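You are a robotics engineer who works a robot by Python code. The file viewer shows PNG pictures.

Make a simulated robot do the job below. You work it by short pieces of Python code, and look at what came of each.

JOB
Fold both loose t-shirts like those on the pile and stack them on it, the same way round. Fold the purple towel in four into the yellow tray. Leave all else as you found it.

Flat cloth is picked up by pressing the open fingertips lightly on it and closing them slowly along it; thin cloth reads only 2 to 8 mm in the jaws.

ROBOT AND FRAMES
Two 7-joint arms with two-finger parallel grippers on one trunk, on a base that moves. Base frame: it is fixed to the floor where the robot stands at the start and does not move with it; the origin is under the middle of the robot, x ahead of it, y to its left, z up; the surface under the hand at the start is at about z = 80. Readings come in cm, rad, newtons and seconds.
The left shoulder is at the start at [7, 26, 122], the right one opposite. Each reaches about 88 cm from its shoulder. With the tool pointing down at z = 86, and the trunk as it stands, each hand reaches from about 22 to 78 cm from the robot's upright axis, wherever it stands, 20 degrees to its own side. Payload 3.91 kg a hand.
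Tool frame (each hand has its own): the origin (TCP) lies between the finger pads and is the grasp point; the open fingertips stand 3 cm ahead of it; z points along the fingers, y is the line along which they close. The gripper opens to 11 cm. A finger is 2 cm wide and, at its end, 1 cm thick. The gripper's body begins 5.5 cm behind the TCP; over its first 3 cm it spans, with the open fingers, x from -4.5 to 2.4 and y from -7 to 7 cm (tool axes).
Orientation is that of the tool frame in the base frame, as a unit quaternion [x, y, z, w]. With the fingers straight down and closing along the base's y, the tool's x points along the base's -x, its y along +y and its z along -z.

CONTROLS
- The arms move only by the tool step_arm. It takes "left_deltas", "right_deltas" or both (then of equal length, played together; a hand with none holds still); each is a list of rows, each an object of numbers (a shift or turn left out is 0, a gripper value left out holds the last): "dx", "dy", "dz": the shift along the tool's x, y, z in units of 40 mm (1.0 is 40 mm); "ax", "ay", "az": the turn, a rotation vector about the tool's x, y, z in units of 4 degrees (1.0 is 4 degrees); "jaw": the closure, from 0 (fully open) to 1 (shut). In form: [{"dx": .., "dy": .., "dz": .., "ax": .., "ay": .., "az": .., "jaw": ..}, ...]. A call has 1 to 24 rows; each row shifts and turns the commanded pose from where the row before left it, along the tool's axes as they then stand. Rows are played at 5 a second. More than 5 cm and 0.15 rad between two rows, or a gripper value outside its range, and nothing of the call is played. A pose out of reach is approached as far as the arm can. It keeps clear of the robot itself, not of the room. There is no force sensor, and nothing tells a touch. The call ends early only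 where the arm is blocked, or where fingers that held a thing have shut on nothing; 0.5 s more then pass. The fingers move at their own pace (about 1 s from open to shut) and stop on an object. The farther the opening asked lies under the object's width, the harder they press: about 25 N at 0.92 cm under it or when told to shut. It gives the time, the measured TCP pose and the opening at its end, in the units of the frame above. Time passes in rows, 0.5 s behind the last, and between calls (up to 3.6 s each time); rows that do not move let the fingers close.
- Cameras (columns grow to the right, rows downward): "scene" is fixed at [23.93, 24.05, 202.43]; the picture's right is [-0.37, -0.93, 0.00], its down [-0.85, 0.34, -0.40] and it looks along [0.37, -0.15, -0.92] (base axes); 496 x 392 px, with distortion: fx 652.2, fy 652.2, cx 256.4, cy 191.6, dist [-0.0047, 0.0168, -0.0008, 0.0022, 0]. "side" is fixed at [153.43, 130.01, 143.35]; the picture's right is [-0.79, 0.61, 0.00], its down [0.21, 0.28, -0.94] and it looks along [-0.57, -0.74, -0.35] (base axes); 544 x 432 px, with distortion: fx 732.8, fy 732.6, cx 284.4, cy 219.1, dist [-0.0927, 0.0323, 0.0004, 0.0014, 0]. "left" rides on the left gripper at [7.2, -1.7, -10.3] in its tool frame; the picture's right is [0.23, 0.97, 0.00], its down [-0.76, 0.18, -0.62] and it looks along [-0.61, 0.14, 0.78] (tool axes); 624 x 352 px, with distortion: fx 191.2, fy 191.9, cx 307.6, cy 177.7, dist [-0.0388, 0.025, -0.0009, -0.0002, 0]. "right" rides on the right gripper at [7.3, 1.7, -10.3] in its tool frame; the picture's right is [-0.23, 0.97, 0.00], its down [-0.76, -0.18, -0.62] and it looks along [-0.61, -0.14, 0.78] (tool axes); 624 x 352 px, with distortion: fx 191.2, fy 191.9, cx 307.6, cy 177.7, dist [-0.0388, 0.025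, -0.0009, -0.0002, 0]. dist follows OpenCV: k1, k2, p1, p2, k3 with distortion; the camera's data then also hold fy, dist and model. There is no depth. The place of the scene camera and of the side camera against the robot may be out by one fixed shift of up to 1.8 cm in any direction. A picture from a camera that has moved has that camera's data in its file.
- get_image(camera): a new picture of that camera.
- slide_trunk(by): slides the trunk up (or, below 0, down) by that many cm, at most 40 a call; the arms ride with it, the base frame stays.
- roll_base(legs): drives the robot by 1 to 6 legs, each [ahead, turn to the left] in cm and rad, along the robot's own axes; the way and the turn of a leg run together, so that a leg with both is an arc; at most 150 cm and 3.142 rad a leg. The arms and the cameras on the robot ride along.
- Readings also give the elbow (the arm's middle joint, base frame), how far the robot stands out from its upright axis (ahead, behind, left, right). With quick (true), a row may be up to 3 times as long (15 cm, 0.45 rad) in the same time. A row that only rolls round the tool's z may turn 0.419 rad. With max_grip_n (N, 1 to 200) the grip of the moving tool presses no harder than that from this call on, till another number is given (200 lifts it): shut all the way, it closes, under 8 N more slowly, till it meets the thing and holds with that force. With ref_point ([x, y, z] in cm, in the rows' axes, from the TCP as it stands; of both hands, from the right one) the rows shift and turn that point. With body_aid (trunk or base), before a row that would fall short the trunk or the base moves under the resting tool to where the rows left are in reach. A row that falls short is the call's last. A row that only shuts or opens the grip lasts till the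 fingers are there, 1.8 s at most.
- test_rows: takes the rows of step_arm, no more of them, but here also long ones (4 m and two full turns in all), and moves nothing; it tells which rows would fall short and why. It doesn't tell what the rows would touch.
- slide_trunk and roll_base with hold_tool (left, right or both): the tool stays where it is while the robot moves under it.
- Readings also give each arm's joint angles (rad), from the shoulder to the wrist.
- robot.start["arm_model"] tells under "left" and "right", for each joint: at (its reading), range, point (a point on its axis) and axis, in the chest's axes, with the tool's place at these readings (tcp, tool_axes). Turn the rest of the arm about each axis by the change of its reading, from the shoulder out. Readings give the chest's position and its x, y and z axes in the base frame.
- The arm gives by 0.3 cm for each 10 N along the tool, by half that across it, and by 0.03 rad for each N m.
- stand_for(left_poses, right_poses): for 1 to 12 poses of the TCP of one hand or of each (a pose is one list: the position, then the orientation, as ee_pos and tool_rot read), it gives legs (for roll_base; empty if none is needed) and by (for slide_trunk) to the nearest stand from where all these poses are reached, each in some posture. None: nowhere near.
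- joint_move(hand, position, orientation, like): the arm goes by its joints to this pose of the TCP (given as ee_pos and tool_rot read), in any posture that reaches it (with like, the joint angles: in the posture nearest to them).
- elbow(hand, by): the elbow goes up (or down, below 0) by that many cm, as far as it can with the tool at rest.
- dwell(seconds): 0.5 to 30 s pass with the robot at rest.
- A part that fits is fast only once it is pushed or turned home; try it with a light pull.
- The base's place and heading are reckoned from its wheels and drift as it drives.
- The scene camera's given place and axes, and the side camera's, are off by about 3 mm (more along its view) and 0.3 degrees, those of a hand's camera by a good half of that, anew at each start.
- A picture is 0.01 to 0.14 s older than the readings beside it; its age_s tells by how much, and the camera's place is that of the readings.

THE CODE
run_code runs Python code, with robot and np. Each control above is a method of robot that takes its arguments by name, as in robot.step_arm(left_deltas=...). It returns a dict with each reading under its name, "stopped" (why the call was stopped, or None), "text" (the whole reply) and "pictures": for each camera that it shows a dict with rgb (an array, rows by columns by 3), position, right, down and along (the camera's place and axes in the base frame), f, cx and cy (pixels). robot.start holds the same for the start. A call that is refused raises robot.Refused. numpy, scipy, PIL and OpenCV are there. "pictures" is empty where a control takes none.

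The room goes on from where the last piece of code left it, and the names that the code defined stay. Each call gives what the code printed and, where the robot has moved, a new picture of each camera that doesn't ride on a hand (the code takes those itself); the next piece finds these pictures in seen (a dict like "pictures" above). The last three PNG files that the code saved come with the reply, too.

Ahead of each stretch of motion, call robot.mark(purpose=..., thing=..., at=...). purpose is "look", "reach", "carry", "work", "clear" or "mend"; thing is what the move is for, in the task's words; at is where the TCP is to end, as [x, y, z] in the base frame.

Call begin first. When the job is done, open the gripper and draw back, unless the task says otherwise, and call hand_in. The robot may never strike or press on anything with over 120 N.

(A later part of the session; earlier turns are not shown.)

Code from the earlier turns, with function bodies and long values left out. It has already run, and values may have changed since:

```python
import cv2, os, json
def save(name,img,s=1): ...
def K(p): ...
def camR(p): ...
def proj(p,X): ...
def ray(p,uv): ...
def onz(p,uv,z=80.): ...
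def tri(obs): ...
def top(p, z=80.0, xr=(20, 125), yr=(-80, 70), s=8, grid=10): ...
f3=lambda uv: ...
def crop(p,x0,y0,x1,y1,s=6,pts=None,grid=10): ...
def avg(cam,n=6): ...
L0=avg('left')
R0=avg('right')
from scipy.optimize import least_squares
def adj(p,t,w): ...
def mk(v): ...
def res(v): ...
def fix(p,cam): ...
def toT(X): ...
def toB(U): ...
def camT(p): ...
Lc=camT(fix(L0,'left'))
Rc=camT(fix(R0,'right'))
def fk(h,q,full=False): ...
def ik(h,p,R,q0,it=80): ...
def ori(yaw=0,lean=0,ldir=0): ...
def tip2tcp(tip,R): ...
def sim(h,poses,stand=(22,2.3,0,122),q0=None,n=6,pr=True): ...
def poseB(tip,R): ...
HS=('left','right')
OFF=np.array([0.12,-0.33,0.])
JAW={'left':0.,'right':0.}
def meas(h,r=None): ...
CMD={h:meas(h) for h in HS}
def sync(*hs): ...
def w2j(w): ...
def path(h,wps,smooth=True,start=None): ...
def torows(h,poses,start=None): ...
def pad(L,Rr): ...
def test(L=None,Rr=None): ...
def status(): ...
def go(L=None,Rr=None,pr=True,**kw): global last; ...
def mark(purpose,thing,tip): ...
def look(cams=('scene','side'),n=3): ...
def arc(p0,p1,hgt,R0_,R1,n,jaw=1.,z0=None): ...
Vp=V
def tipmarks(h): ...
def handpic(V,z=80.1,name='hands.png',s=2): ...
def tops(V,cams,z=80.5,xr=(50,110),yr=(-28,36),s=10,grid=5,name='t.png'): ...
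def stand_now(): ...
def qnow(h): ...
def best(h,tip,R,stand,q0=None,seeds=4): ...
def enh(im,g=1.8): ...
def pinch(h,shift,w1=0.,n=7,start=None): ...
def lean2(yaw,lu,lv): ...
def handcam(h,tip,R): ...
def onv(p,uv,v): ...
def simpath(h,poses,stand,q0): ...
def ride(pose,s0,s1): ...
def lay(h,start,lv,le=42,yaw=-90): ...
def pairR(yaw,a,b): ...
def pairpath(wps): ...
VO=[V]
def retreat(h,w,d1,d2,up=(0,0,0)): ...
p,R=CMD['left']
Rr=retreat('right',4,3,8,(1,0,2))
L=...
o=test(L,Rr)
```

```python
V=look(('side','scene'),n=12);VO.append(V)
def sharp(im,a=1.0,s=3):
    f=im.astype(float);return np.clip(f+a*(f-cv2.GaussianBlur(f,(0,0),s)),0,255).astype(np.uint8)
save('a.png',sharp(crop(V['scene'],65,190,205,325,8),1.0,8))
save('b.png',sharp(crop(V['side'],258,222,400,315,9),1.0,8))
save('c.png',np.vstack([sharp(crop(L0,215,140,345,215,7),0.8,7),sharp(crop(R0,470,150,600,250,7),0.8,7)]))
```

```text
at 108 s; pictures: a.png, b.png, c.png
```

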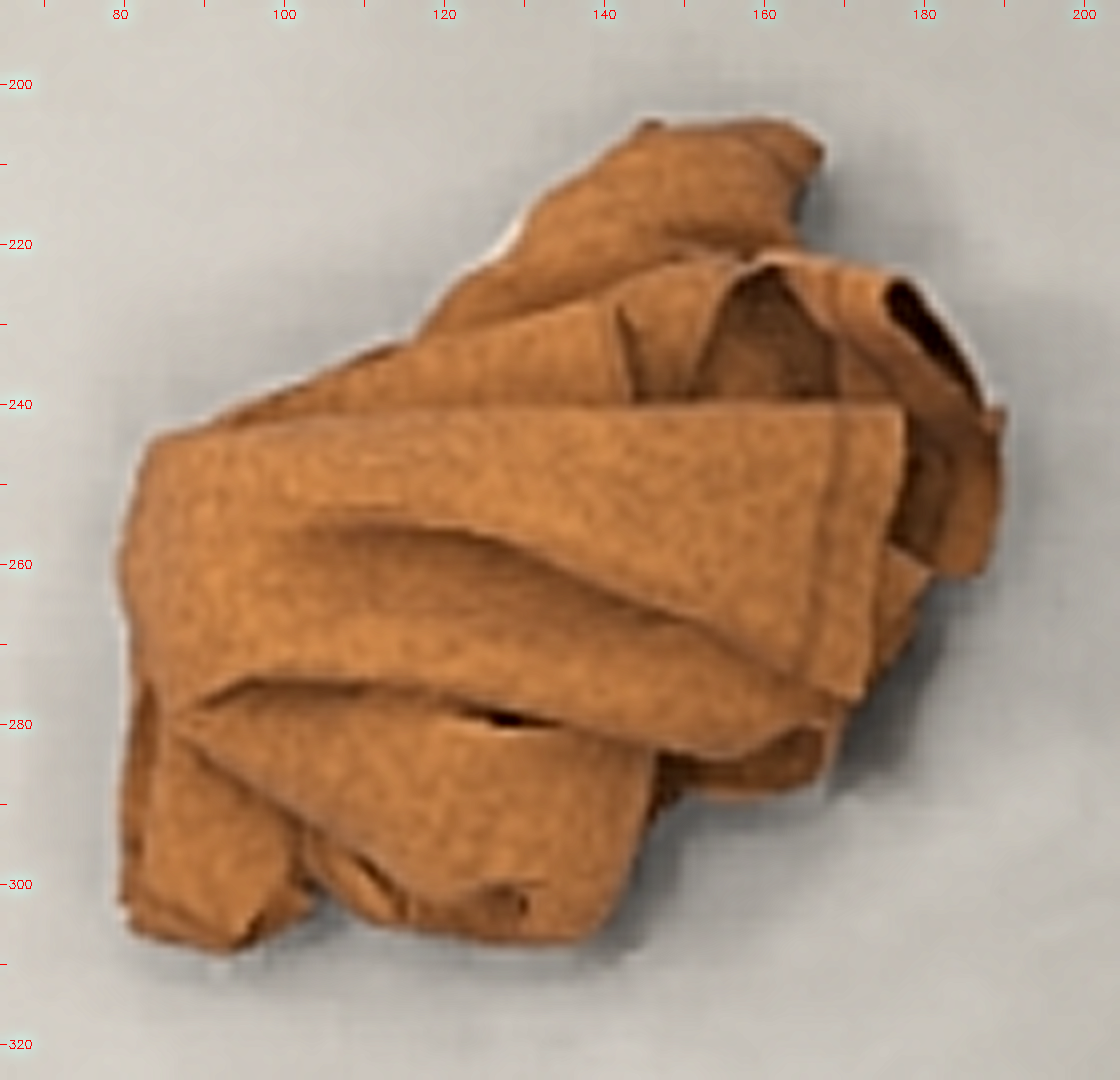

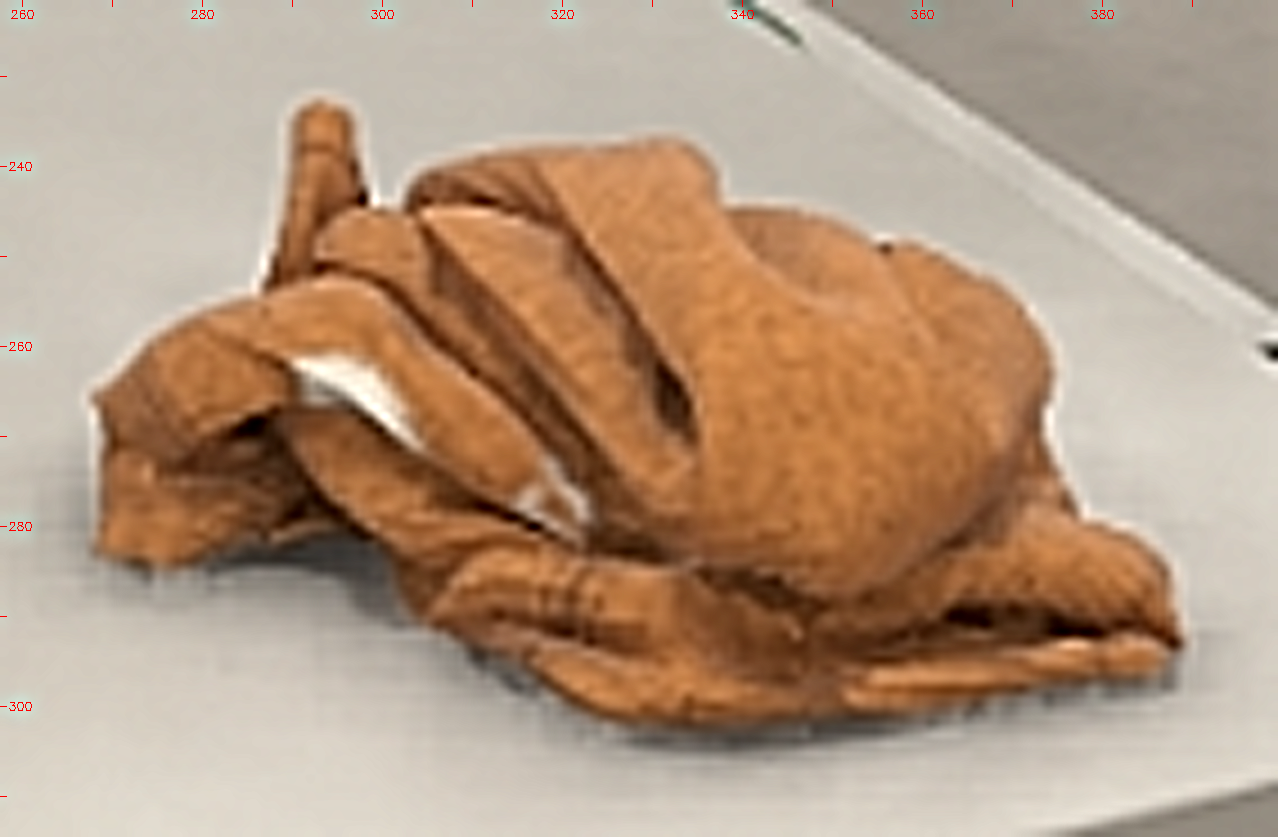

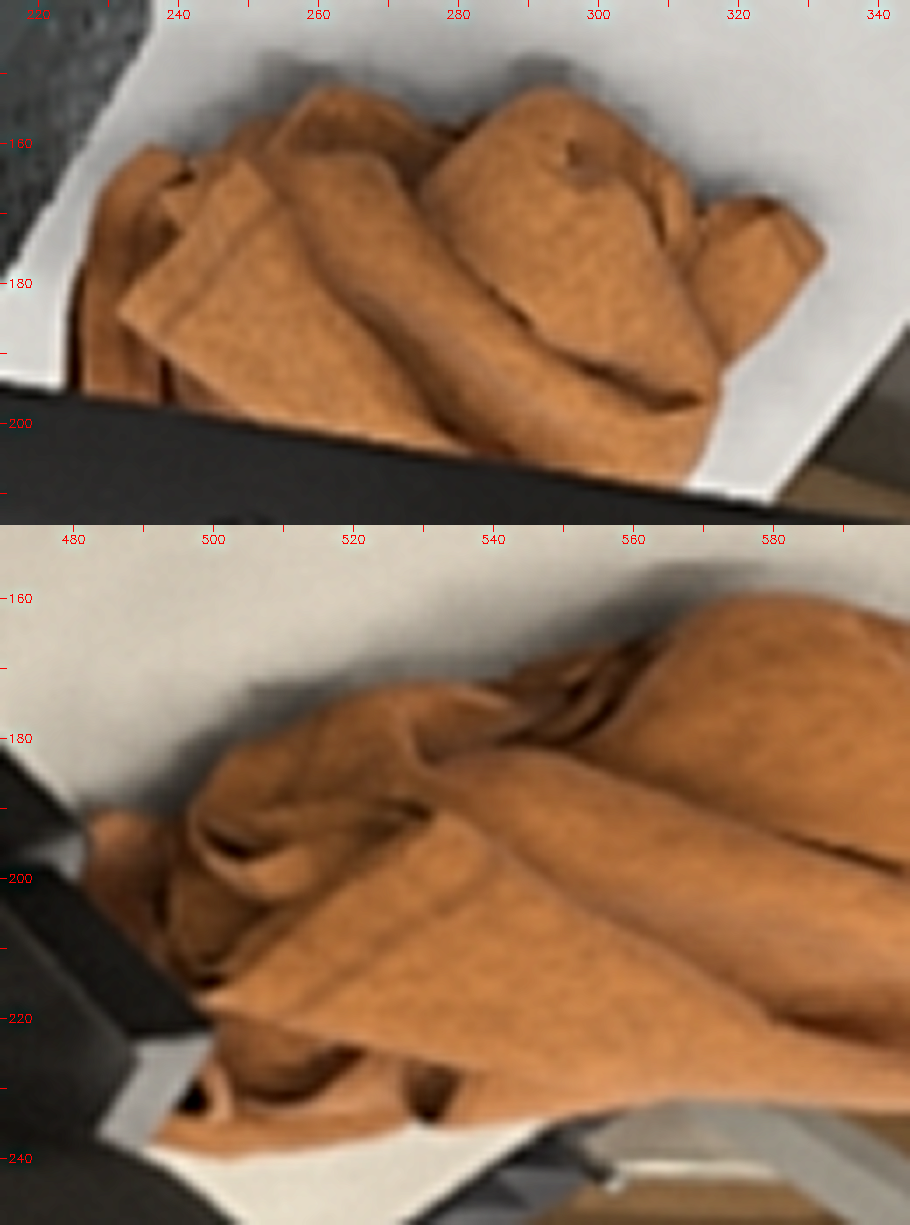

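```python
So,Do=V['scene'],V['side']
print('A',tri([(So,(177.5,240)),(Lc,(232,184.5)),(Rc,(497.5,217.5))]))
A_,_=tri([(So,(177.5,240)),(Lc,(232,184.5)),(Rc,(497.5,217.5))]);print(proj(Do,A_))
print('A2',tri([(So,(172.5,276.5)),(Lc,(249.5,162)),(Rc,(531,190.5)),(Do,(333,237))]))
print('loop',tri([(So,(177,225)),(Do,(293.5,233))]))
print('tip',tri([(So,(167.5,208)),(Do,(268,266))]))
print('seam end',tri([(So,(85,244)),(Do,(338,283))]))
ims=[sharp(crop(Vp['left'],295,0,505,100,6),0.8,6),sharp(crop(VO[0]['right'],0,110,140,215,6),0.8,6)]
ims[1]=np.hstack([ims[1],sharp(crop(VO[0]['left'],0,55,70,160,6),0.8,6)])
save('c.png',np.vstack(ims))
```

```text
A (array([60.89, 35.74, 84.86]), array([0.06, 0.02, 0.04]))
[[303.2  242.76]]
A2 (array([54.1 , 37.27, 84.95]), array([0.23, 0.45, 0.33, 0.82]))
loop (array([62.97, 35.33, 87.23]), array([0.07, 0.07]))
tip (array([69.18, 37.  , 81.73]), array([0.14, 0.14]))
seam end (array([63.02, 53.4 , 84.04]), array([0.39, 0.39]))
at 108 s; pictures: c.png
```

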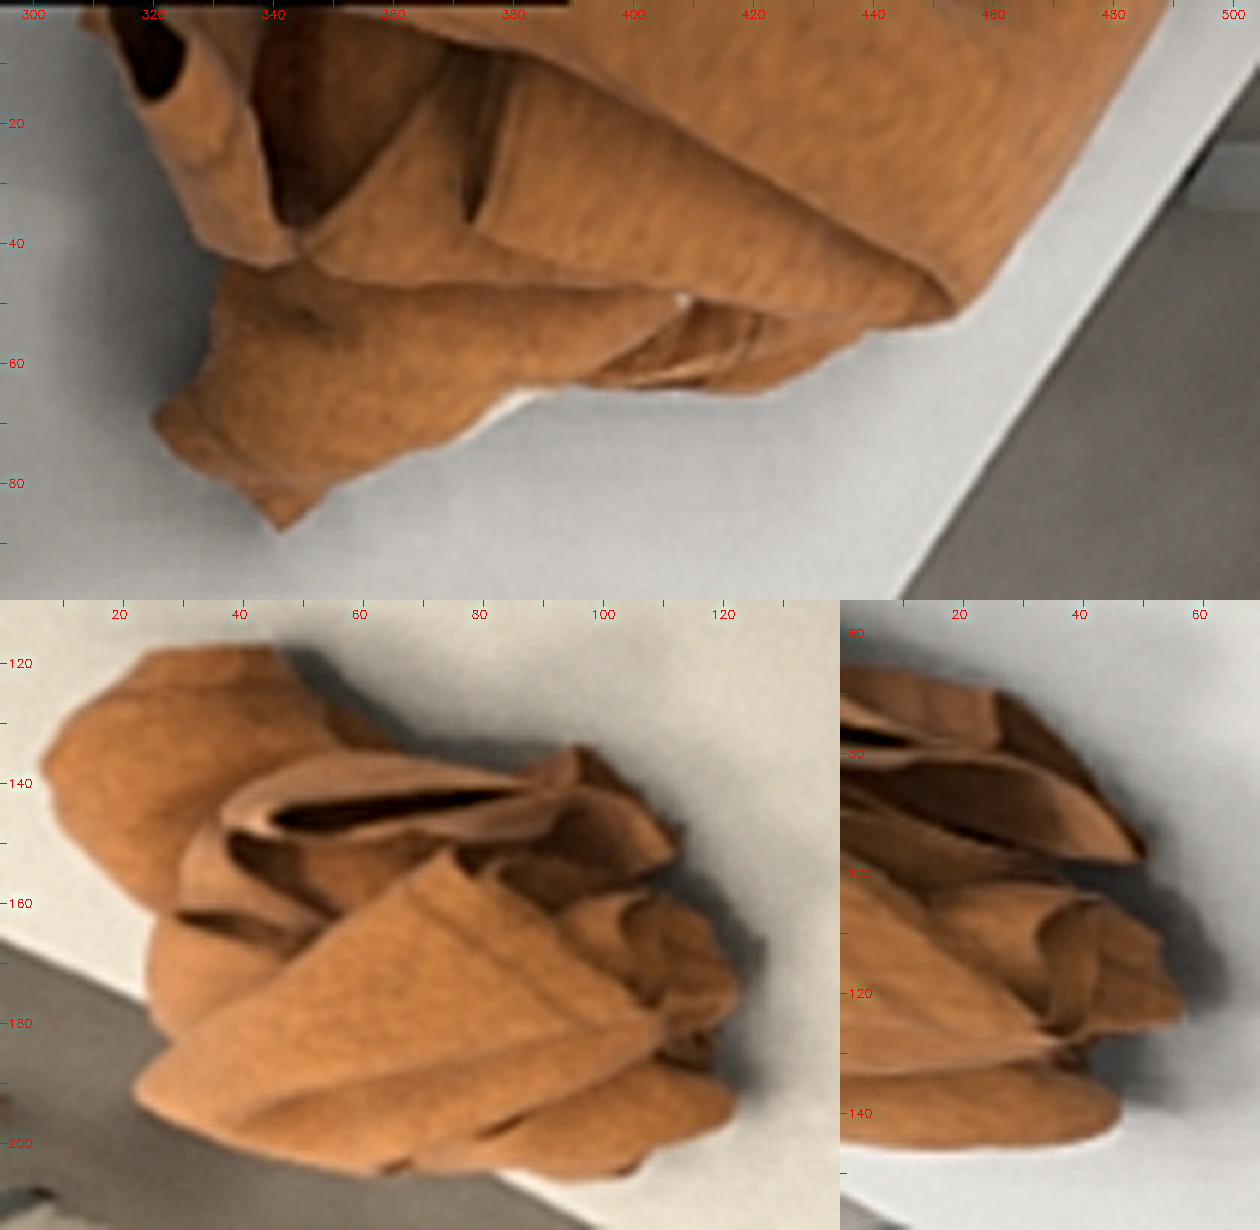

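```python
s0=stand_now()
def after(s,legs):
    u,v,hd,z=s
    for a,t in legs:
        ch=a if abs(t)<1e-6 else 2*a/t*np.sin(t/2);m=np.radians(hd)+t/2
        u+=ch*np.cos(m);v+=ch*np.sin(m);hd+=np.degrees(t)
    return (u,v,hd,z)
legs=[[9.0,float(np.radians(46))]]
s1=after(s0,legs);print(s1)
stR=ride((*CMD['right'],JAW['right']),s0,s1);stL=ride((*CMD['left'],JAW['left']),s0,s1);print(stR[0],stL[0])
for yaw in (-187,-7):
    Rg=ori(yaw,55,83)
    Rr=path('right',[(20,(58.8,29,88),Rg,3.5),(4,(59.9,37.8,85),None,None),(8,(62,35,100),ori(yaw-20,35,70),0),(16,(66,8,140),ori(yaw-83,50,0),0)],start=stR)
    e,el,qs=simpath('right',Rr,s1,qnow('right'));print(yaw,torows('right',Rr,stR[:2])[1],e.round(1)[::3]);print(qs[[19,23,31,-1]],el[[19,23,31,-1]])
```

```text
(np.float64(18.21747824707355), np.float64(6.195215233131465), np.float64(8.15938920695882), np.float64(122.22))
[79.56 -2.83 93.57] [65.27 14.63 92.5 ]
-187 [np.float64(3.6578810869294123), np.float64(0.1381984156252996)] [0. 0. 0. 0. 0. 0. 0. 0. 0. 0. 0. 0. 0. 0. 0. 0.]
[[ 1.22  0.19 -1.78  1.87 -0.33 -0.53 -0.16]
 [ 1.17 -0.04 -1.78  1.53 -0.3  -0.43 -0.2 ]
 [ 1.55 -0.2  -1.44  1.56 -1.2  -0.39  0.69]
 [ 2.83  0.05 -1.77  1.76 -1.44  0.37  1.76]] [[ 64.24 -17.64 108.6 ]
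 [ 62.24  -9.17 106.87]
 [ 63.49  -3.13 121.81]
 [ 40.72 -15.85 158.18]]
-7 [np.float64(3.657881086929413), np.float64(0.07250384813540266)] [0. 0. 0. 0. 0. 0. 0. 0. 0. 0. 0. 0. 0. 0. 0. 0.]
[[ 1.63 -0.05 -2.39  1.87  0.2  -0.52 -2.97]
 [ 1.53 -0.24 -2.35  1.53  0.1  -0.39 -2.87]
 [ 1.98 -0.26 -1.99  1.65 -0.62 -0.12 -2.12]
 [ 2.85  0.05 -1.79  1.76 -1.41  0.37 -1.38]] [[ 65.65  -9.36 122.09]
 [ 63.    -2.47 118.53]
 [ 60.06  -1.35 135.21]
 [ 40.28 -15.85 158.32]]
at 108 s; pictures: none, as the robot has not moved
```

```python
mark('reach','orange t-shirt',(79.5,-3,93.5))
last=robot.roll_base(legs=legs);sync();status();print(stand_now())
Rg=ori(-187,52,83)
Rr=path('right',[(11,(70,12,95),ori(-125,40,60),3.8),(11,(59.3,30.5,89.3),Rg,3.5)])
L=path('left',[(7,(62,30,101),ori(-70,10,0),5),(8,(56,50,106),ori(-90,15,-90),6)])
o=test(L,Rr)
```

```text
left tip [65.49 13.62 92.51] cmd [65.49 13.62 92.51] rot err 0.0 w 4.02 q [ 1.88 -0.11 -2.02  1.94 -1.22 -0.17  2.5 ] elbow [ 58.58  30.15 132.3 ]
right tip [79.57 -3.96 93.57] cmd [79.57 -3.96 93.57] rot err 0.0 w 4.02 q [ 1.83  0.65 -2.22  2.04 -0.51 -0.52 -2.65] elbow [ 62.04 -36.1  128.5 ]
(np.float64(18.255175977951755), np.float64(6.06928634756141), np.float64(7.310188250277218), np.float64(122.22))
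left rows 22 max step [3.37 0.06]
right rows 22 max step [2.39 0.14]
every row is in reach
at 110 s; pictures: scene, side
```

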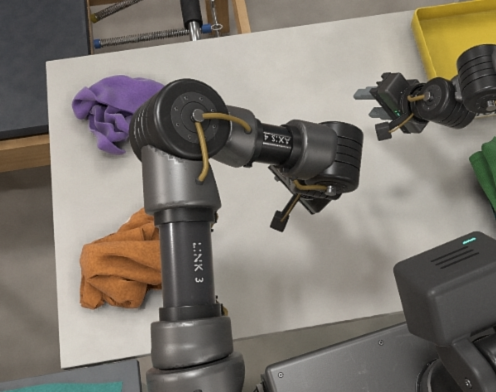

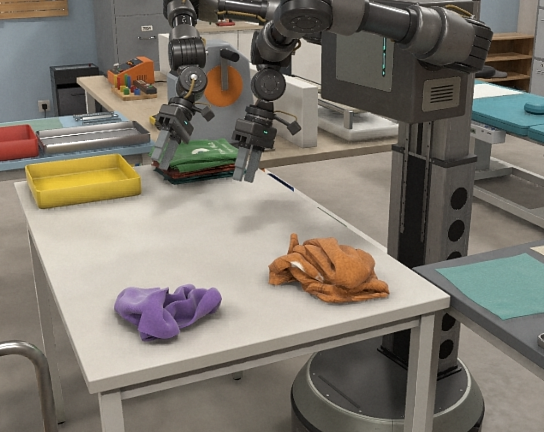

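```python
mark('reach','orange t-shirt',(59.3,30.5,89.3))
go(L,Rr)
V=look(('left','right','side'),n=4)
pts=np.array([A_,[54.1,37.27,84.95],[62.97,35.33,87.23]])
save('a.png',sharp(crop(V['right'],150,0,470,220,4,proj(V['right'],pts)),0.6,4))
save('c.png',sharp(crop(V['left'],150,0,470,220,4,proj(V['left'],pts)),0.6,4))
save('b.png',sharp(crop(V['side'],240,170,400,315,7,proj(V['side'],pts)),0.6,7))
```

```text
left tip [ 56.04  50.05 105.92] cmd [ 56.  50. 106.] rot err 0.2 w 6.08 q [ 2.29  1.1  -2.11  2.   -1.36  0.52  0.76] elbow [ 33.56  66.72 133.9 ]
right tip [59.42 30.6  89.27] cmd [59.3 30.5 89.3] rot err 0.1 w 3.42 q [ 1.27  0.11 -1.73  1.81 -0.47 -0.51 -0.05] elbow [ 64.61 -15.6  110.4 ]
at 115 s; pictures: scene, side, a.png, c.png, b.png
```

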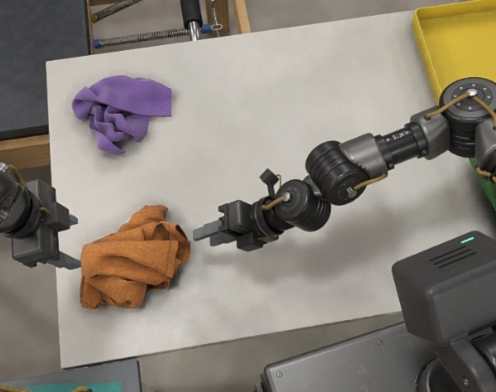

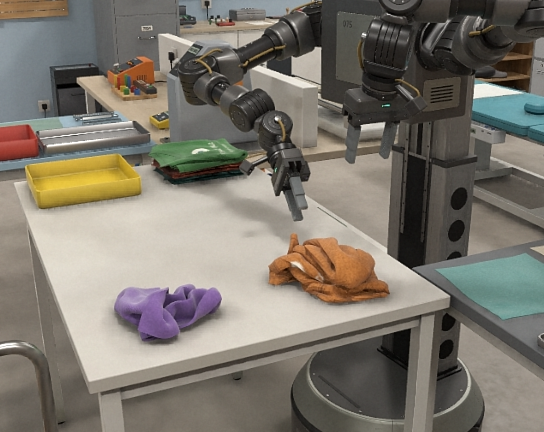

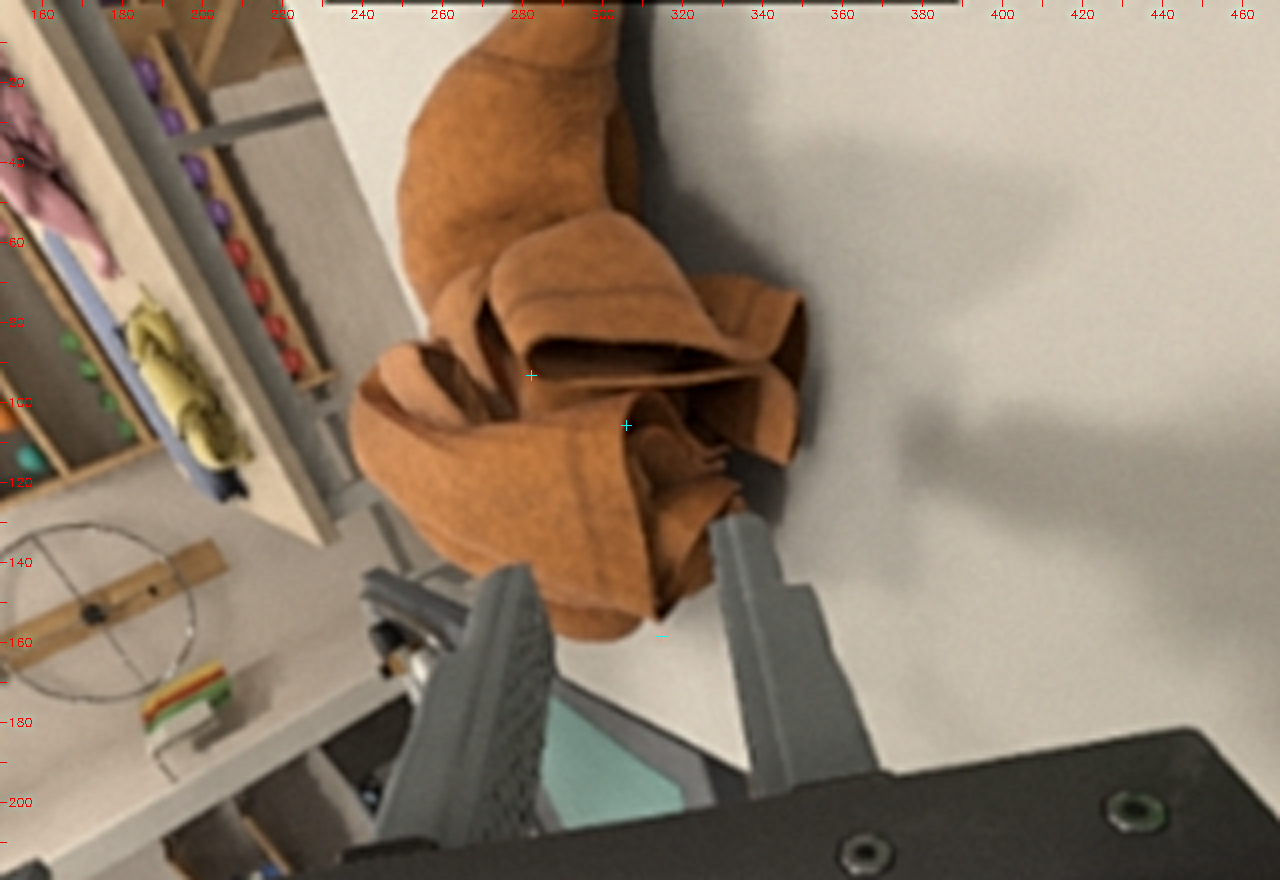

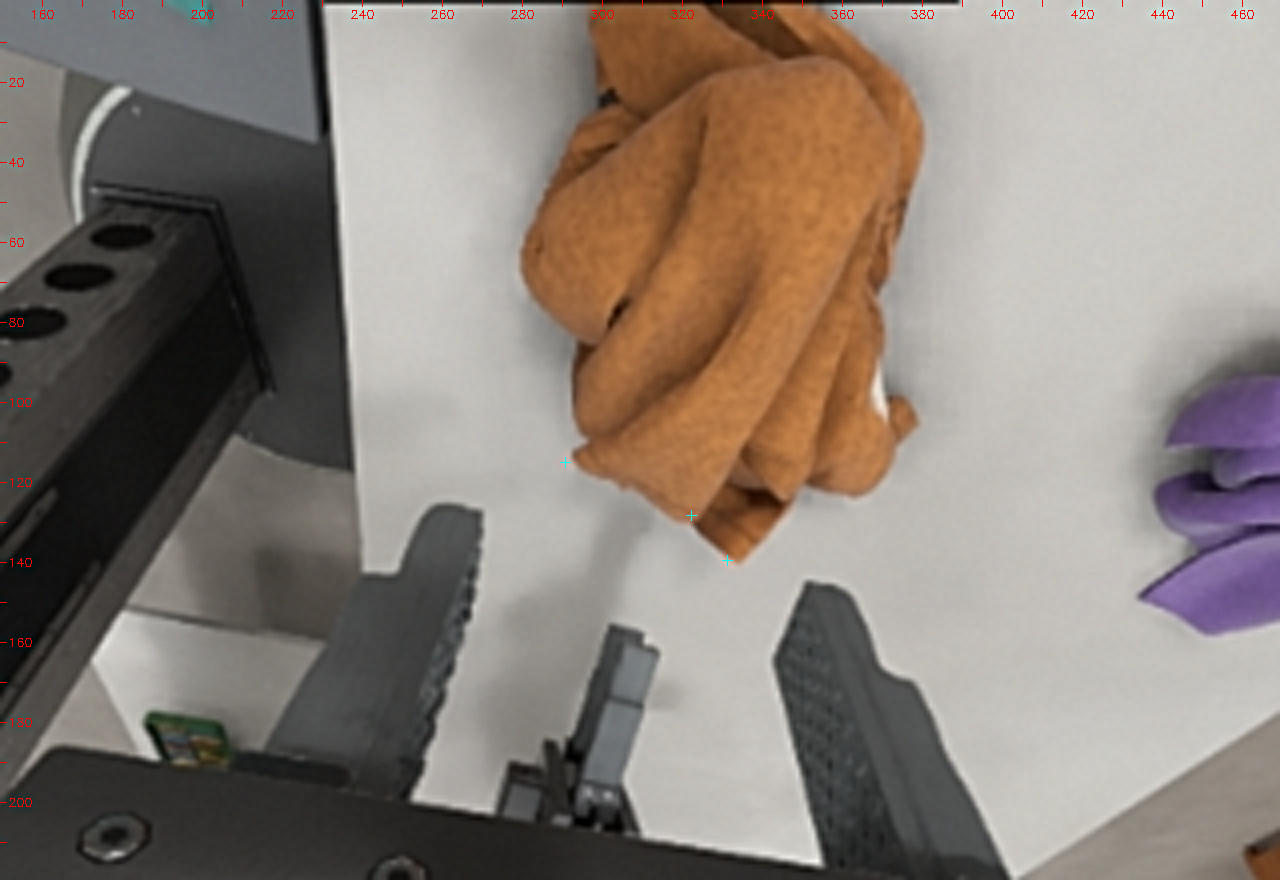

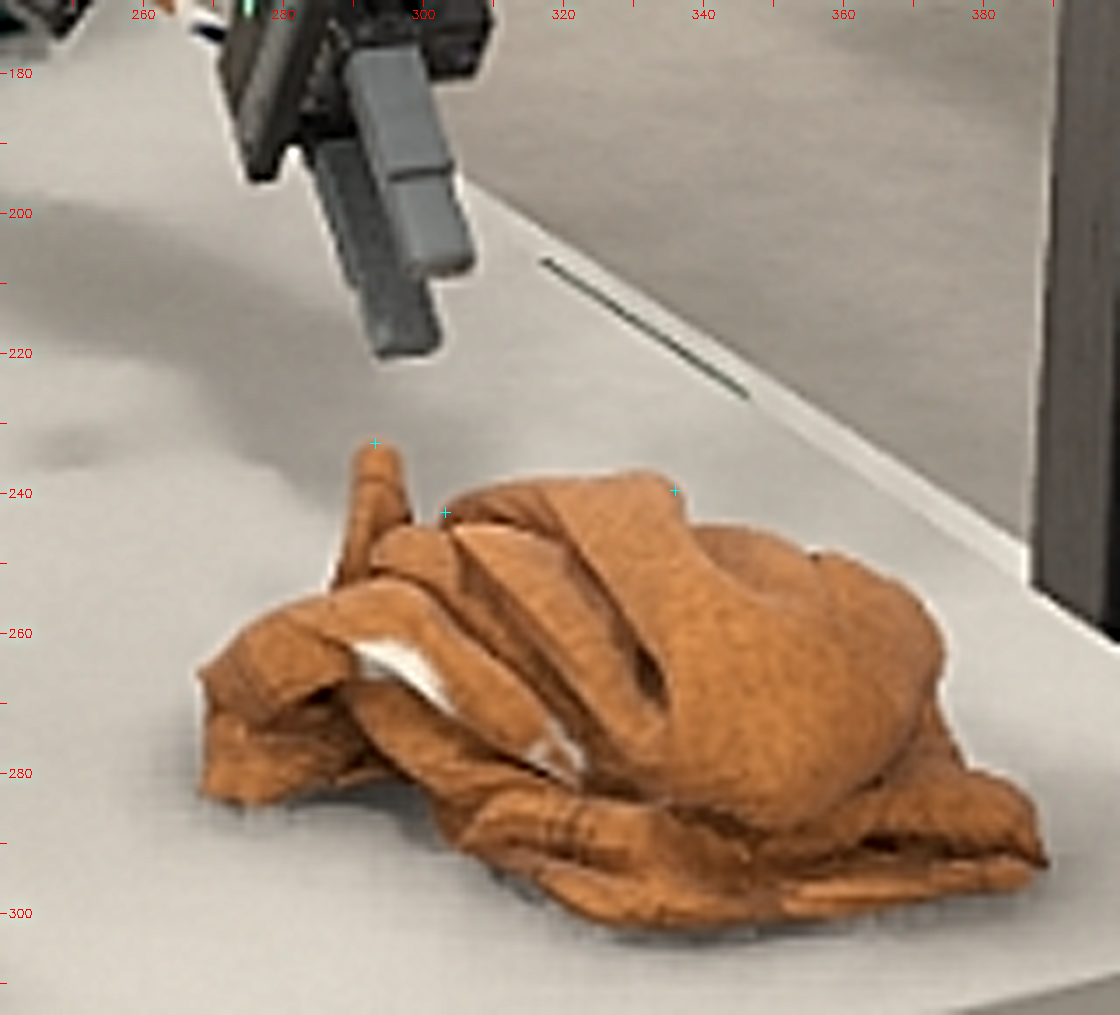

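```python
V=look(('left','right','scene'),n=16)
def gam(im,g=0.6): return (255*(im/255.)**g).astype(np.uint8)
save('a.png',sharp(gam(crop(V['right'],250,45,365,170,10)),1.0,10))
save('c.png',sharp(gam(crop(V['left'],270,60,390,150,10)),1.0,10))
save('b.png',sharp(gam(crop(V['scene'],120,200,200,300,11)),1.0,11))
```

```text
at 115 s; pictures: a.png, c.png, b.png
```

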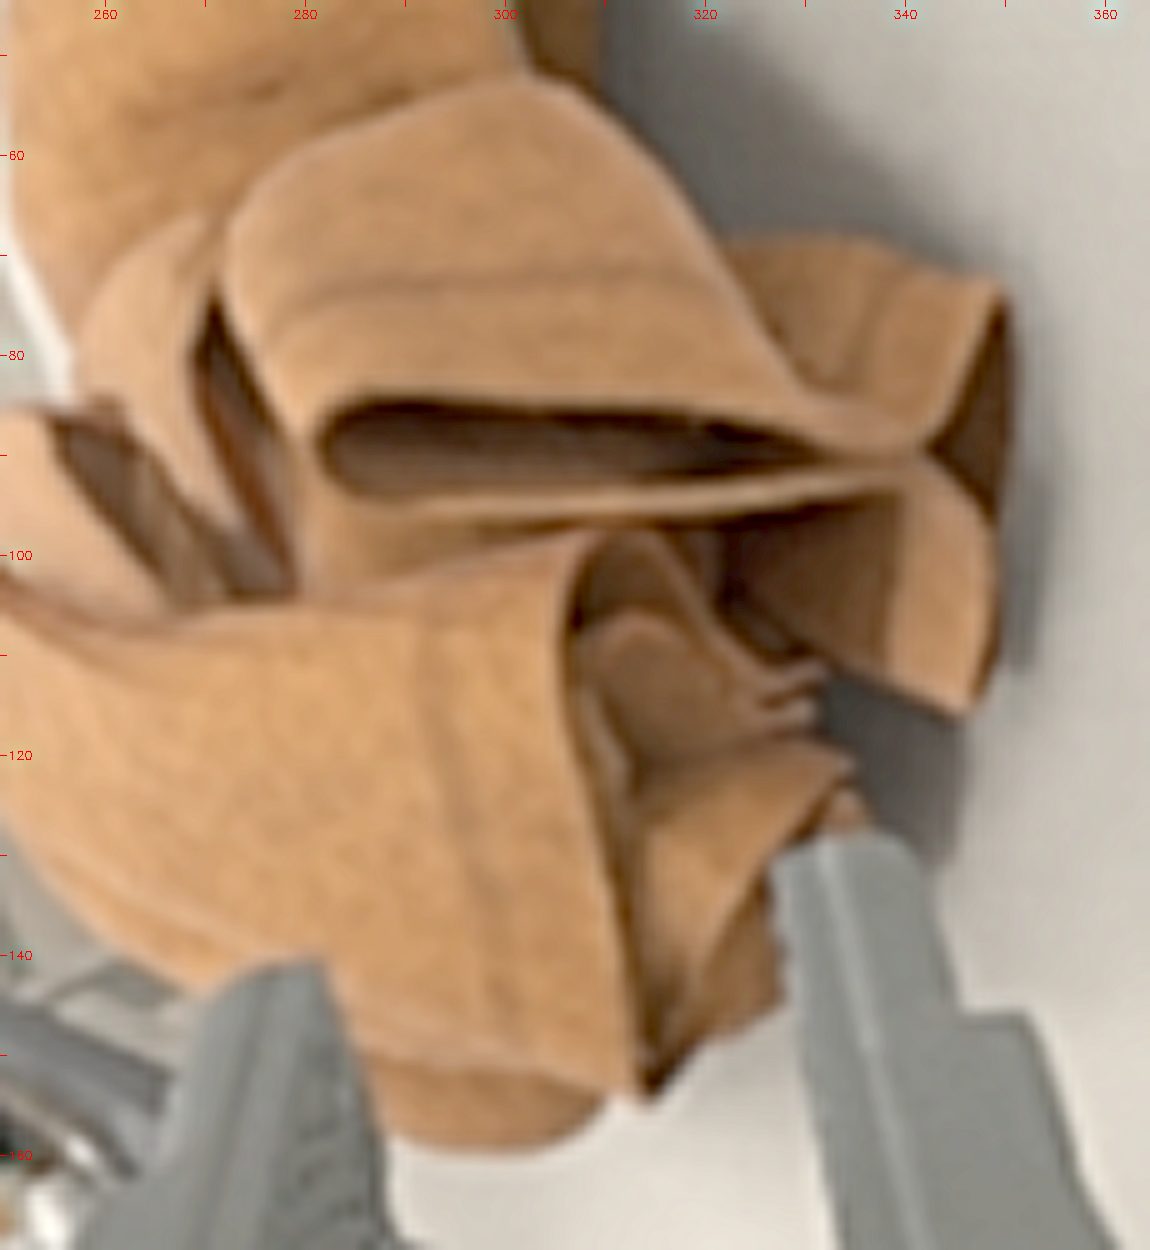

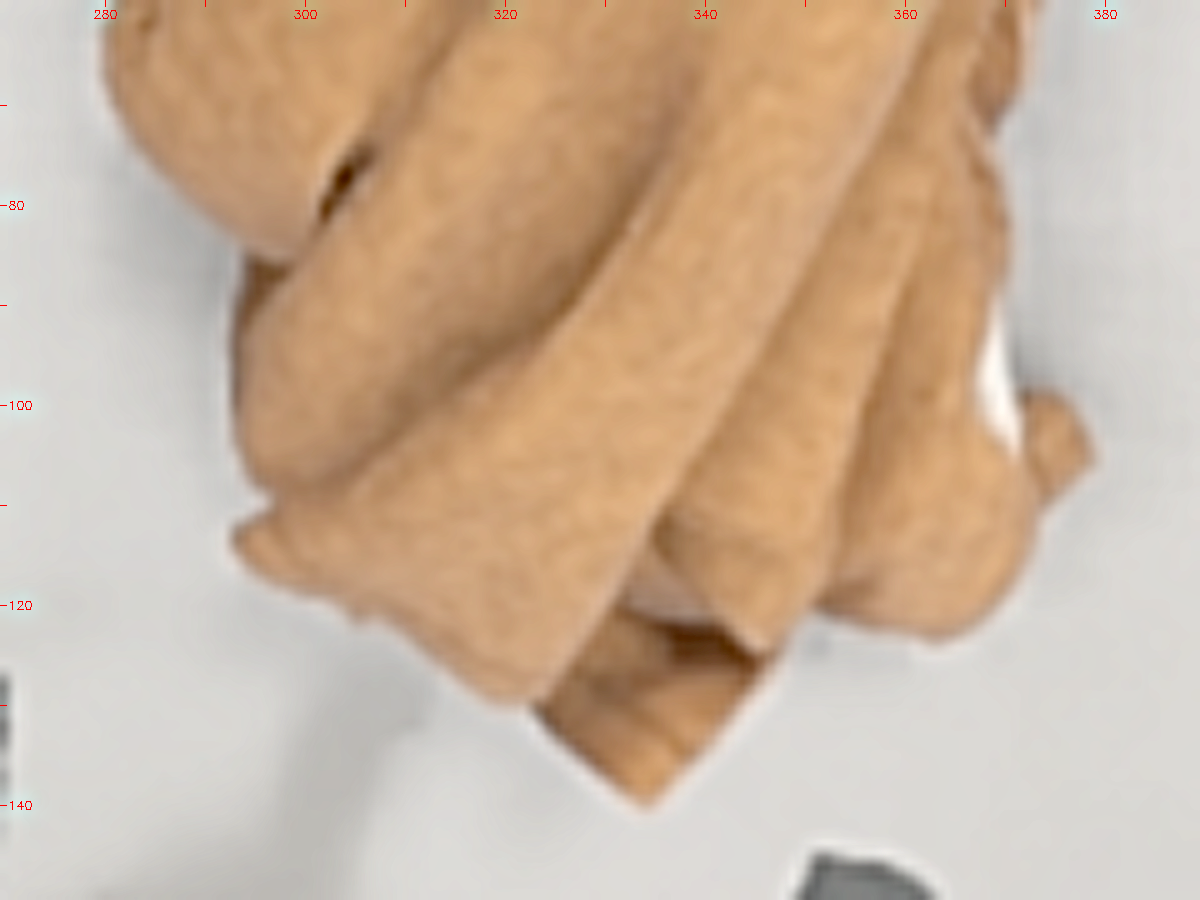

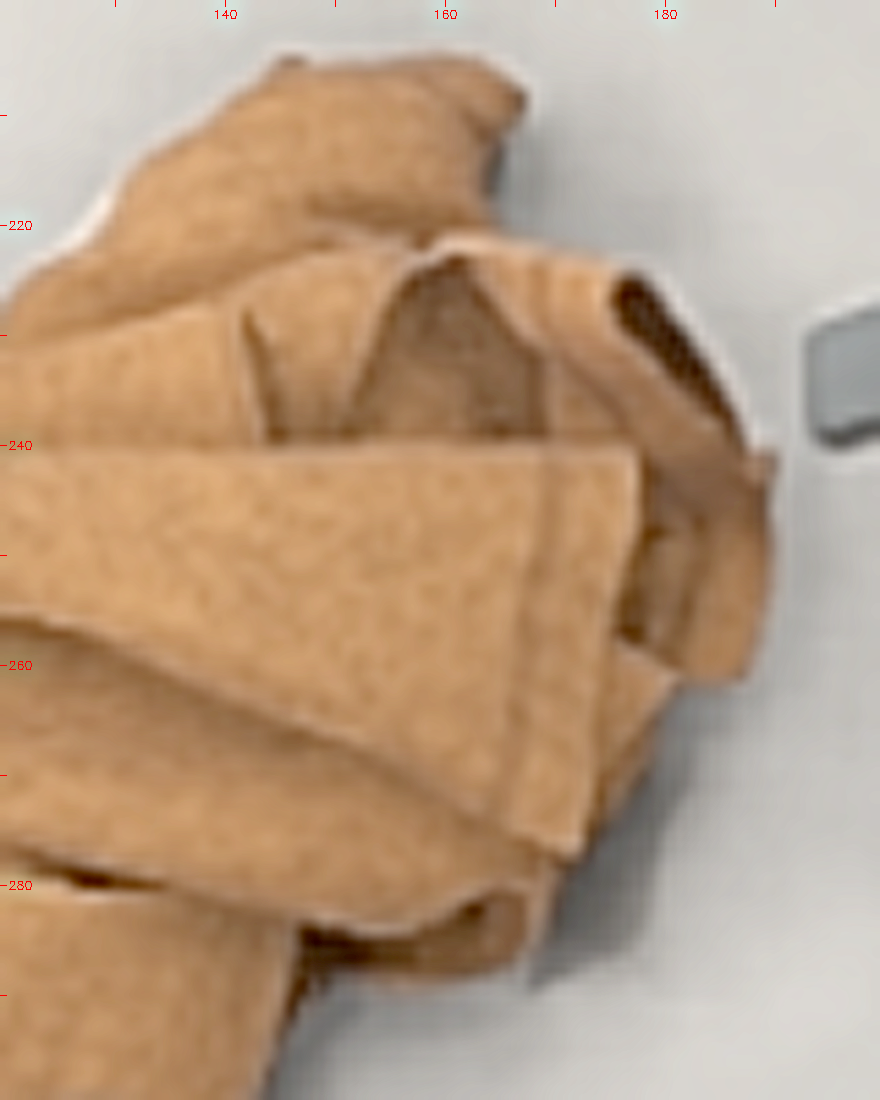

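```python
So=V['scene'];Rv=V['right'];Lv=V['left']
A2,r_=tri([(Rv,(313.5,154.5)),(Lv,(293,113.5)),(So,(172.5,277))]);print('corner',A2,r_)
print('stitch at seam',tri([(Rv,(301,150)),(So,(164.5,274.5))]))
print('lower layer',tri([(Rv,(334,121)),(So,(181,261)),(Lv,(306,121.5))]))
print('pleat A',tri([(Rv,(308,98)),(So,(177.5,240)),(Lv,(322,130))]))
print('cuff top',tri([(Rv,(280,89)),(So,(176,224.5)),(Lv,(334,140.5))]))
print('seam far',tri([(So,(128,257)),(Lv,(332,83))]))
print('bulge lip',tri([(So,(165,280)),(Lv,(296,108))]))
print('flap mid',tri([(So,(174,258)),(Rv,(309,127))]))
```

```text
corner [54.31 37.59 84.64] [0.21 0.14 0.31]
stitch at seam (array([54.88, 39.08, 85.28]), array([0.4, 0.4]))
lower layer (array([57.7 , 35.28, 82.41]), array([0.46, 0.48, 0.53]))
pleat A (array([61.19, 35.49, 84.63]), array([0.39, 0.28, 0.36]))
cuff top (array([63.35, 35.42, 87.28]), array([0.03, 0.19, 0.17]))
seam far (array([59.58, 45.22, 84.56]), array([0.33, 0.33]))
bulge lip (array([54.32, 38.82, 84.18]), array([0.53, 0.53]))
flap mid (array([57.97, 36.98, 84.37]), array([0.3, 0.3]))
at 115 s; pictures: none, as the robot has not moved
```

```python
obs=[dict(R=(313.5,154.5),L=(293,113.5),S=(172.5,277)),dict(R=(334,121),L=(306,121.5),S=(181,261)),dict(R=(280,89),L=(334,140.5),S=(176,224.5),D=(293.5,233)),dict(R=(308,98),L=(322,130),S=(177.5,240),D=(303,243)),dict(R=(346,116),S=(187.5,261.5)),dict(R=(350,73.5),S=(190,241))]
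def f_(x,ret=False):
    C={'S':So,'D':Do,'R':dict(Rv,position=Rv['position']-[x[0],x[1],0]),'L':dict(Lv,position=Lv['position']-[x[0],x[1],0])};r=[];Xs=[]
    for o_ in obs:
        X,_=tri([(C[k],uv) for k,uv in o_.items()]);Xs.append(X)
        for k,uv in o_.items(): r+=list(np.cross(X-C[k]['position'],ray(C[k],uv)[0]))
    return Xs if ret else np.array(r)
so=least_squares(f_,[0,0]);print(so.x,np.sqrt(np.mean(so.fun**2)));print(np.array(f_(so.x,True)))
print('hands only',tri([(Rv,(313.5,154.5)),(Lv,(293,113.5))]))
```

```text
[ 0.41 -0.33] 0.1236380598674192
[[54.06 37.73 84.7 ]
 [57.43 35.43 82.49]
 [63.06 35.57 87.31]
 [60.9  35.63 84.72]
 [57.76 34.65 80.99]
 [61.98 33.62 80.34]]
hands only (array([54.48, 37.62, 84.76]), array([0.04, 0.04]))
at 115 s; pictures: none, as the robot has not moved
```

```python
def shiftOFF(d):
    global OFF
    d=np.array([d[0],d[1],0.]);OFF=OFF+d
    for h in HS: CMD[h]=(CMD[h][0]-d,CMD[h][1])
shiftOFF(so.x)
Rg=ori(-190,61,80)
Rr=path('right',[(5,(55.7,35.8,86.1),Rg,3.0)])
R2=path('right',[(6,(56.3,40.1,85.0),None,None)],start=Rr[-1])
o=test(None,Rr+R2)
if 'every row' in o['text']:
    mark('reach','orange t-shirt',(56.3,40.1,85))
    go(None,Rr)
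    V=look(('left','right'),n=6)
    save('a.png',sharp(gam(crop(V['right'],230,40,400,200,7),0.7),0.8,7))
    save('c.png',sharp(gam(crop(V['left'],260,60,400,180,8),0.7),0.8,8))
```

```text
right rows 11 max step [1.78 0.03]
every row is in reach
left tip [ 55.61  50.37 105.93] cmd [ 55.59  50.33 106.  ] rot err 0.2 w 6.08 q [ 2.29  1.1  -2.11  1.99 -1.36  0.53  0.76] elbow [ 33.56  66.72 133.8 ]
right tip [55.84 35.84 86.05] cmd [55.7 35.8 86.1] rot err 0.3 w 3.12 q [ 1.08  0.03 -1.81  1.72 -0.12 -0.6  -0.31] elbow [ 61.25 -12.85 103.7 ]
at 117 s; pictures: scene, side, a.png, c.png
```

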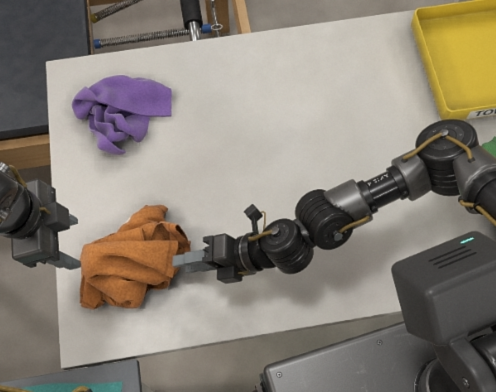

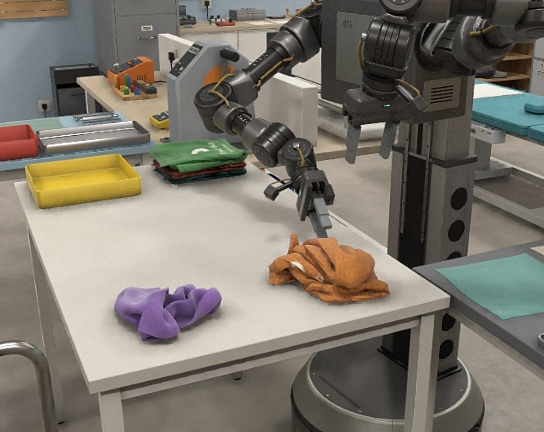

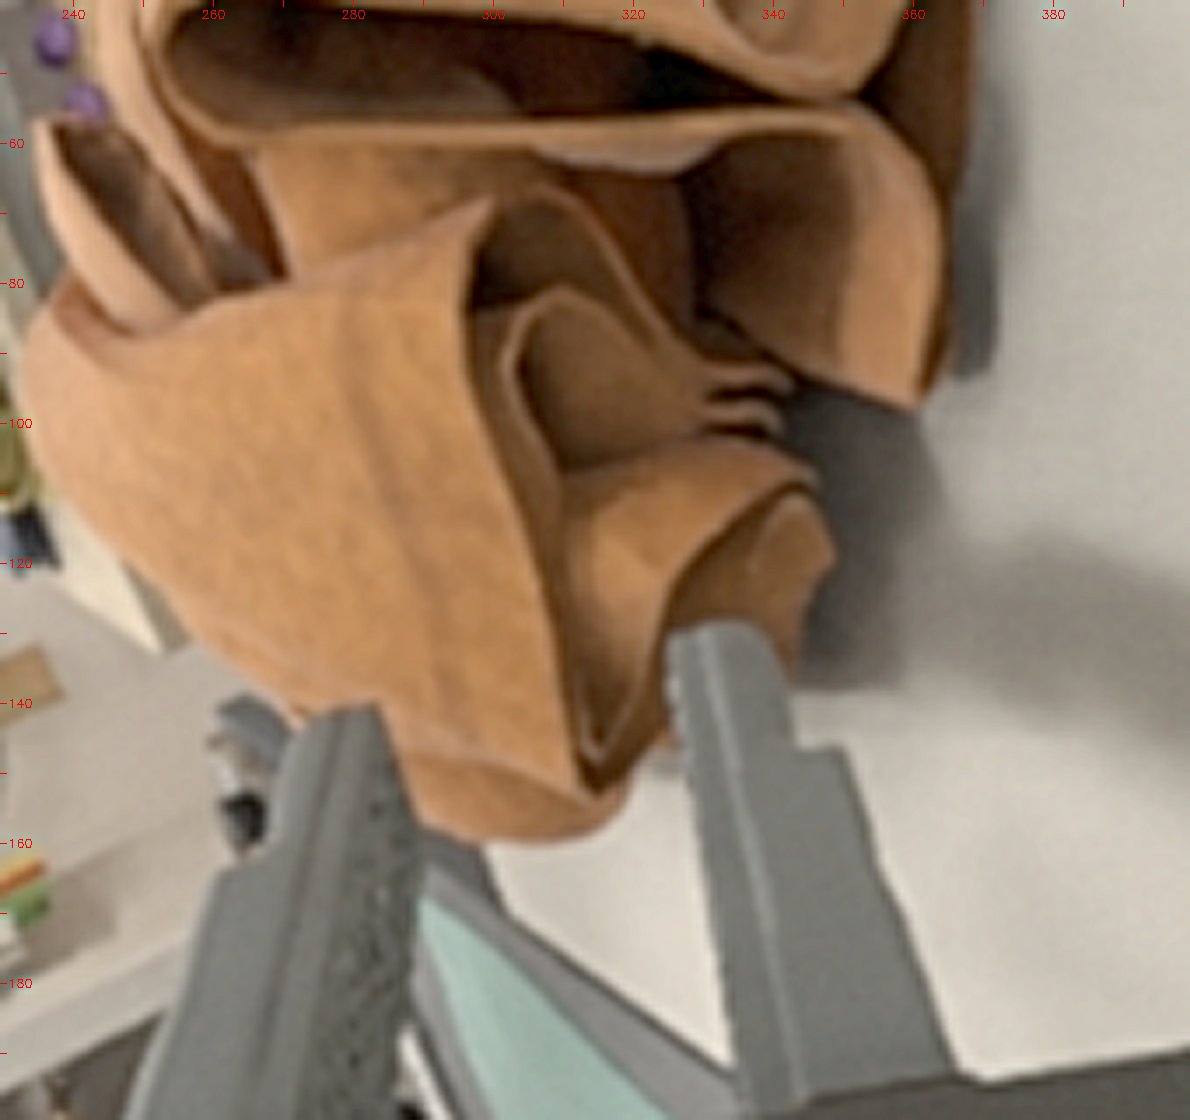

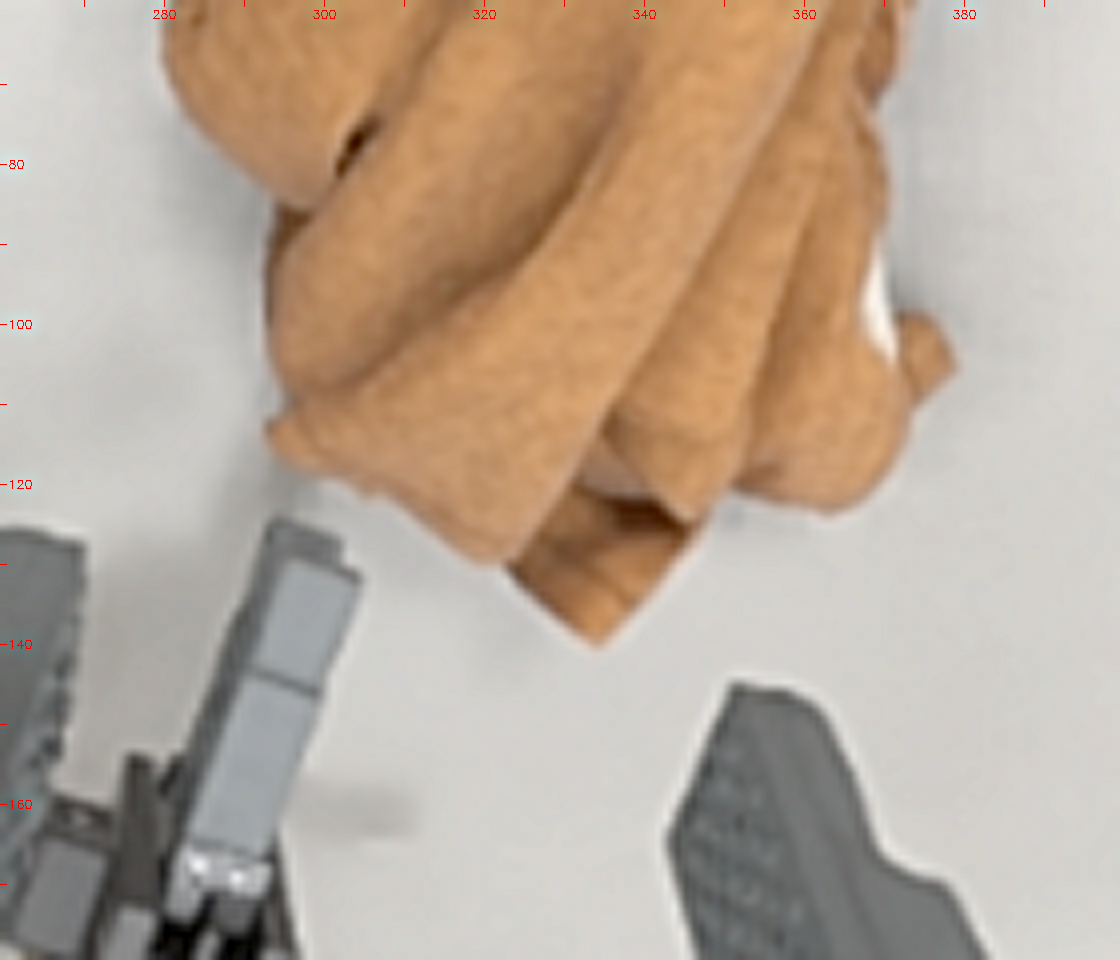

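```python
R2=path('right',[(6,(56.9,39.9,84.95),None,None)]);R2+=path('right',[(4,None,None,0),(1,None,None,None)],start=R2[-1])
mark('reach','orange t-shirt',(56.9,39.9,85))
go(None,R2)
V=look(('left','right'),n=4)
save('a.png',sharp(gam(crop(V['right'],200,20,420,220,5),0.7),0.8,5))
save('c.png',sharp(gam(crop(V['left'],260,40,400,160,8),0.7),0.8,8))
```

```text
left tip [ 55.62  50.38 105.92] cmd [ 55.59  50.33 106.  ] rot err 0.2 w 6.08 q [ 2.29  1.1  -2.11  1.99 -1.36  0.53  0.76] elbow [ 33.56  66.72 133.8 ]
right tip [57.   39.98 84.9 ] cmd [56.9  39.9  84.95] rot err 0.2 w 0.88 q [ 1.06 -0.08 -1.79  1.54 -0.14 -0.52 -0.32] elbow [ 60.04  -9.12 103.3 ]
at 125 s; pictures: scene, side, a.png, c.png
```

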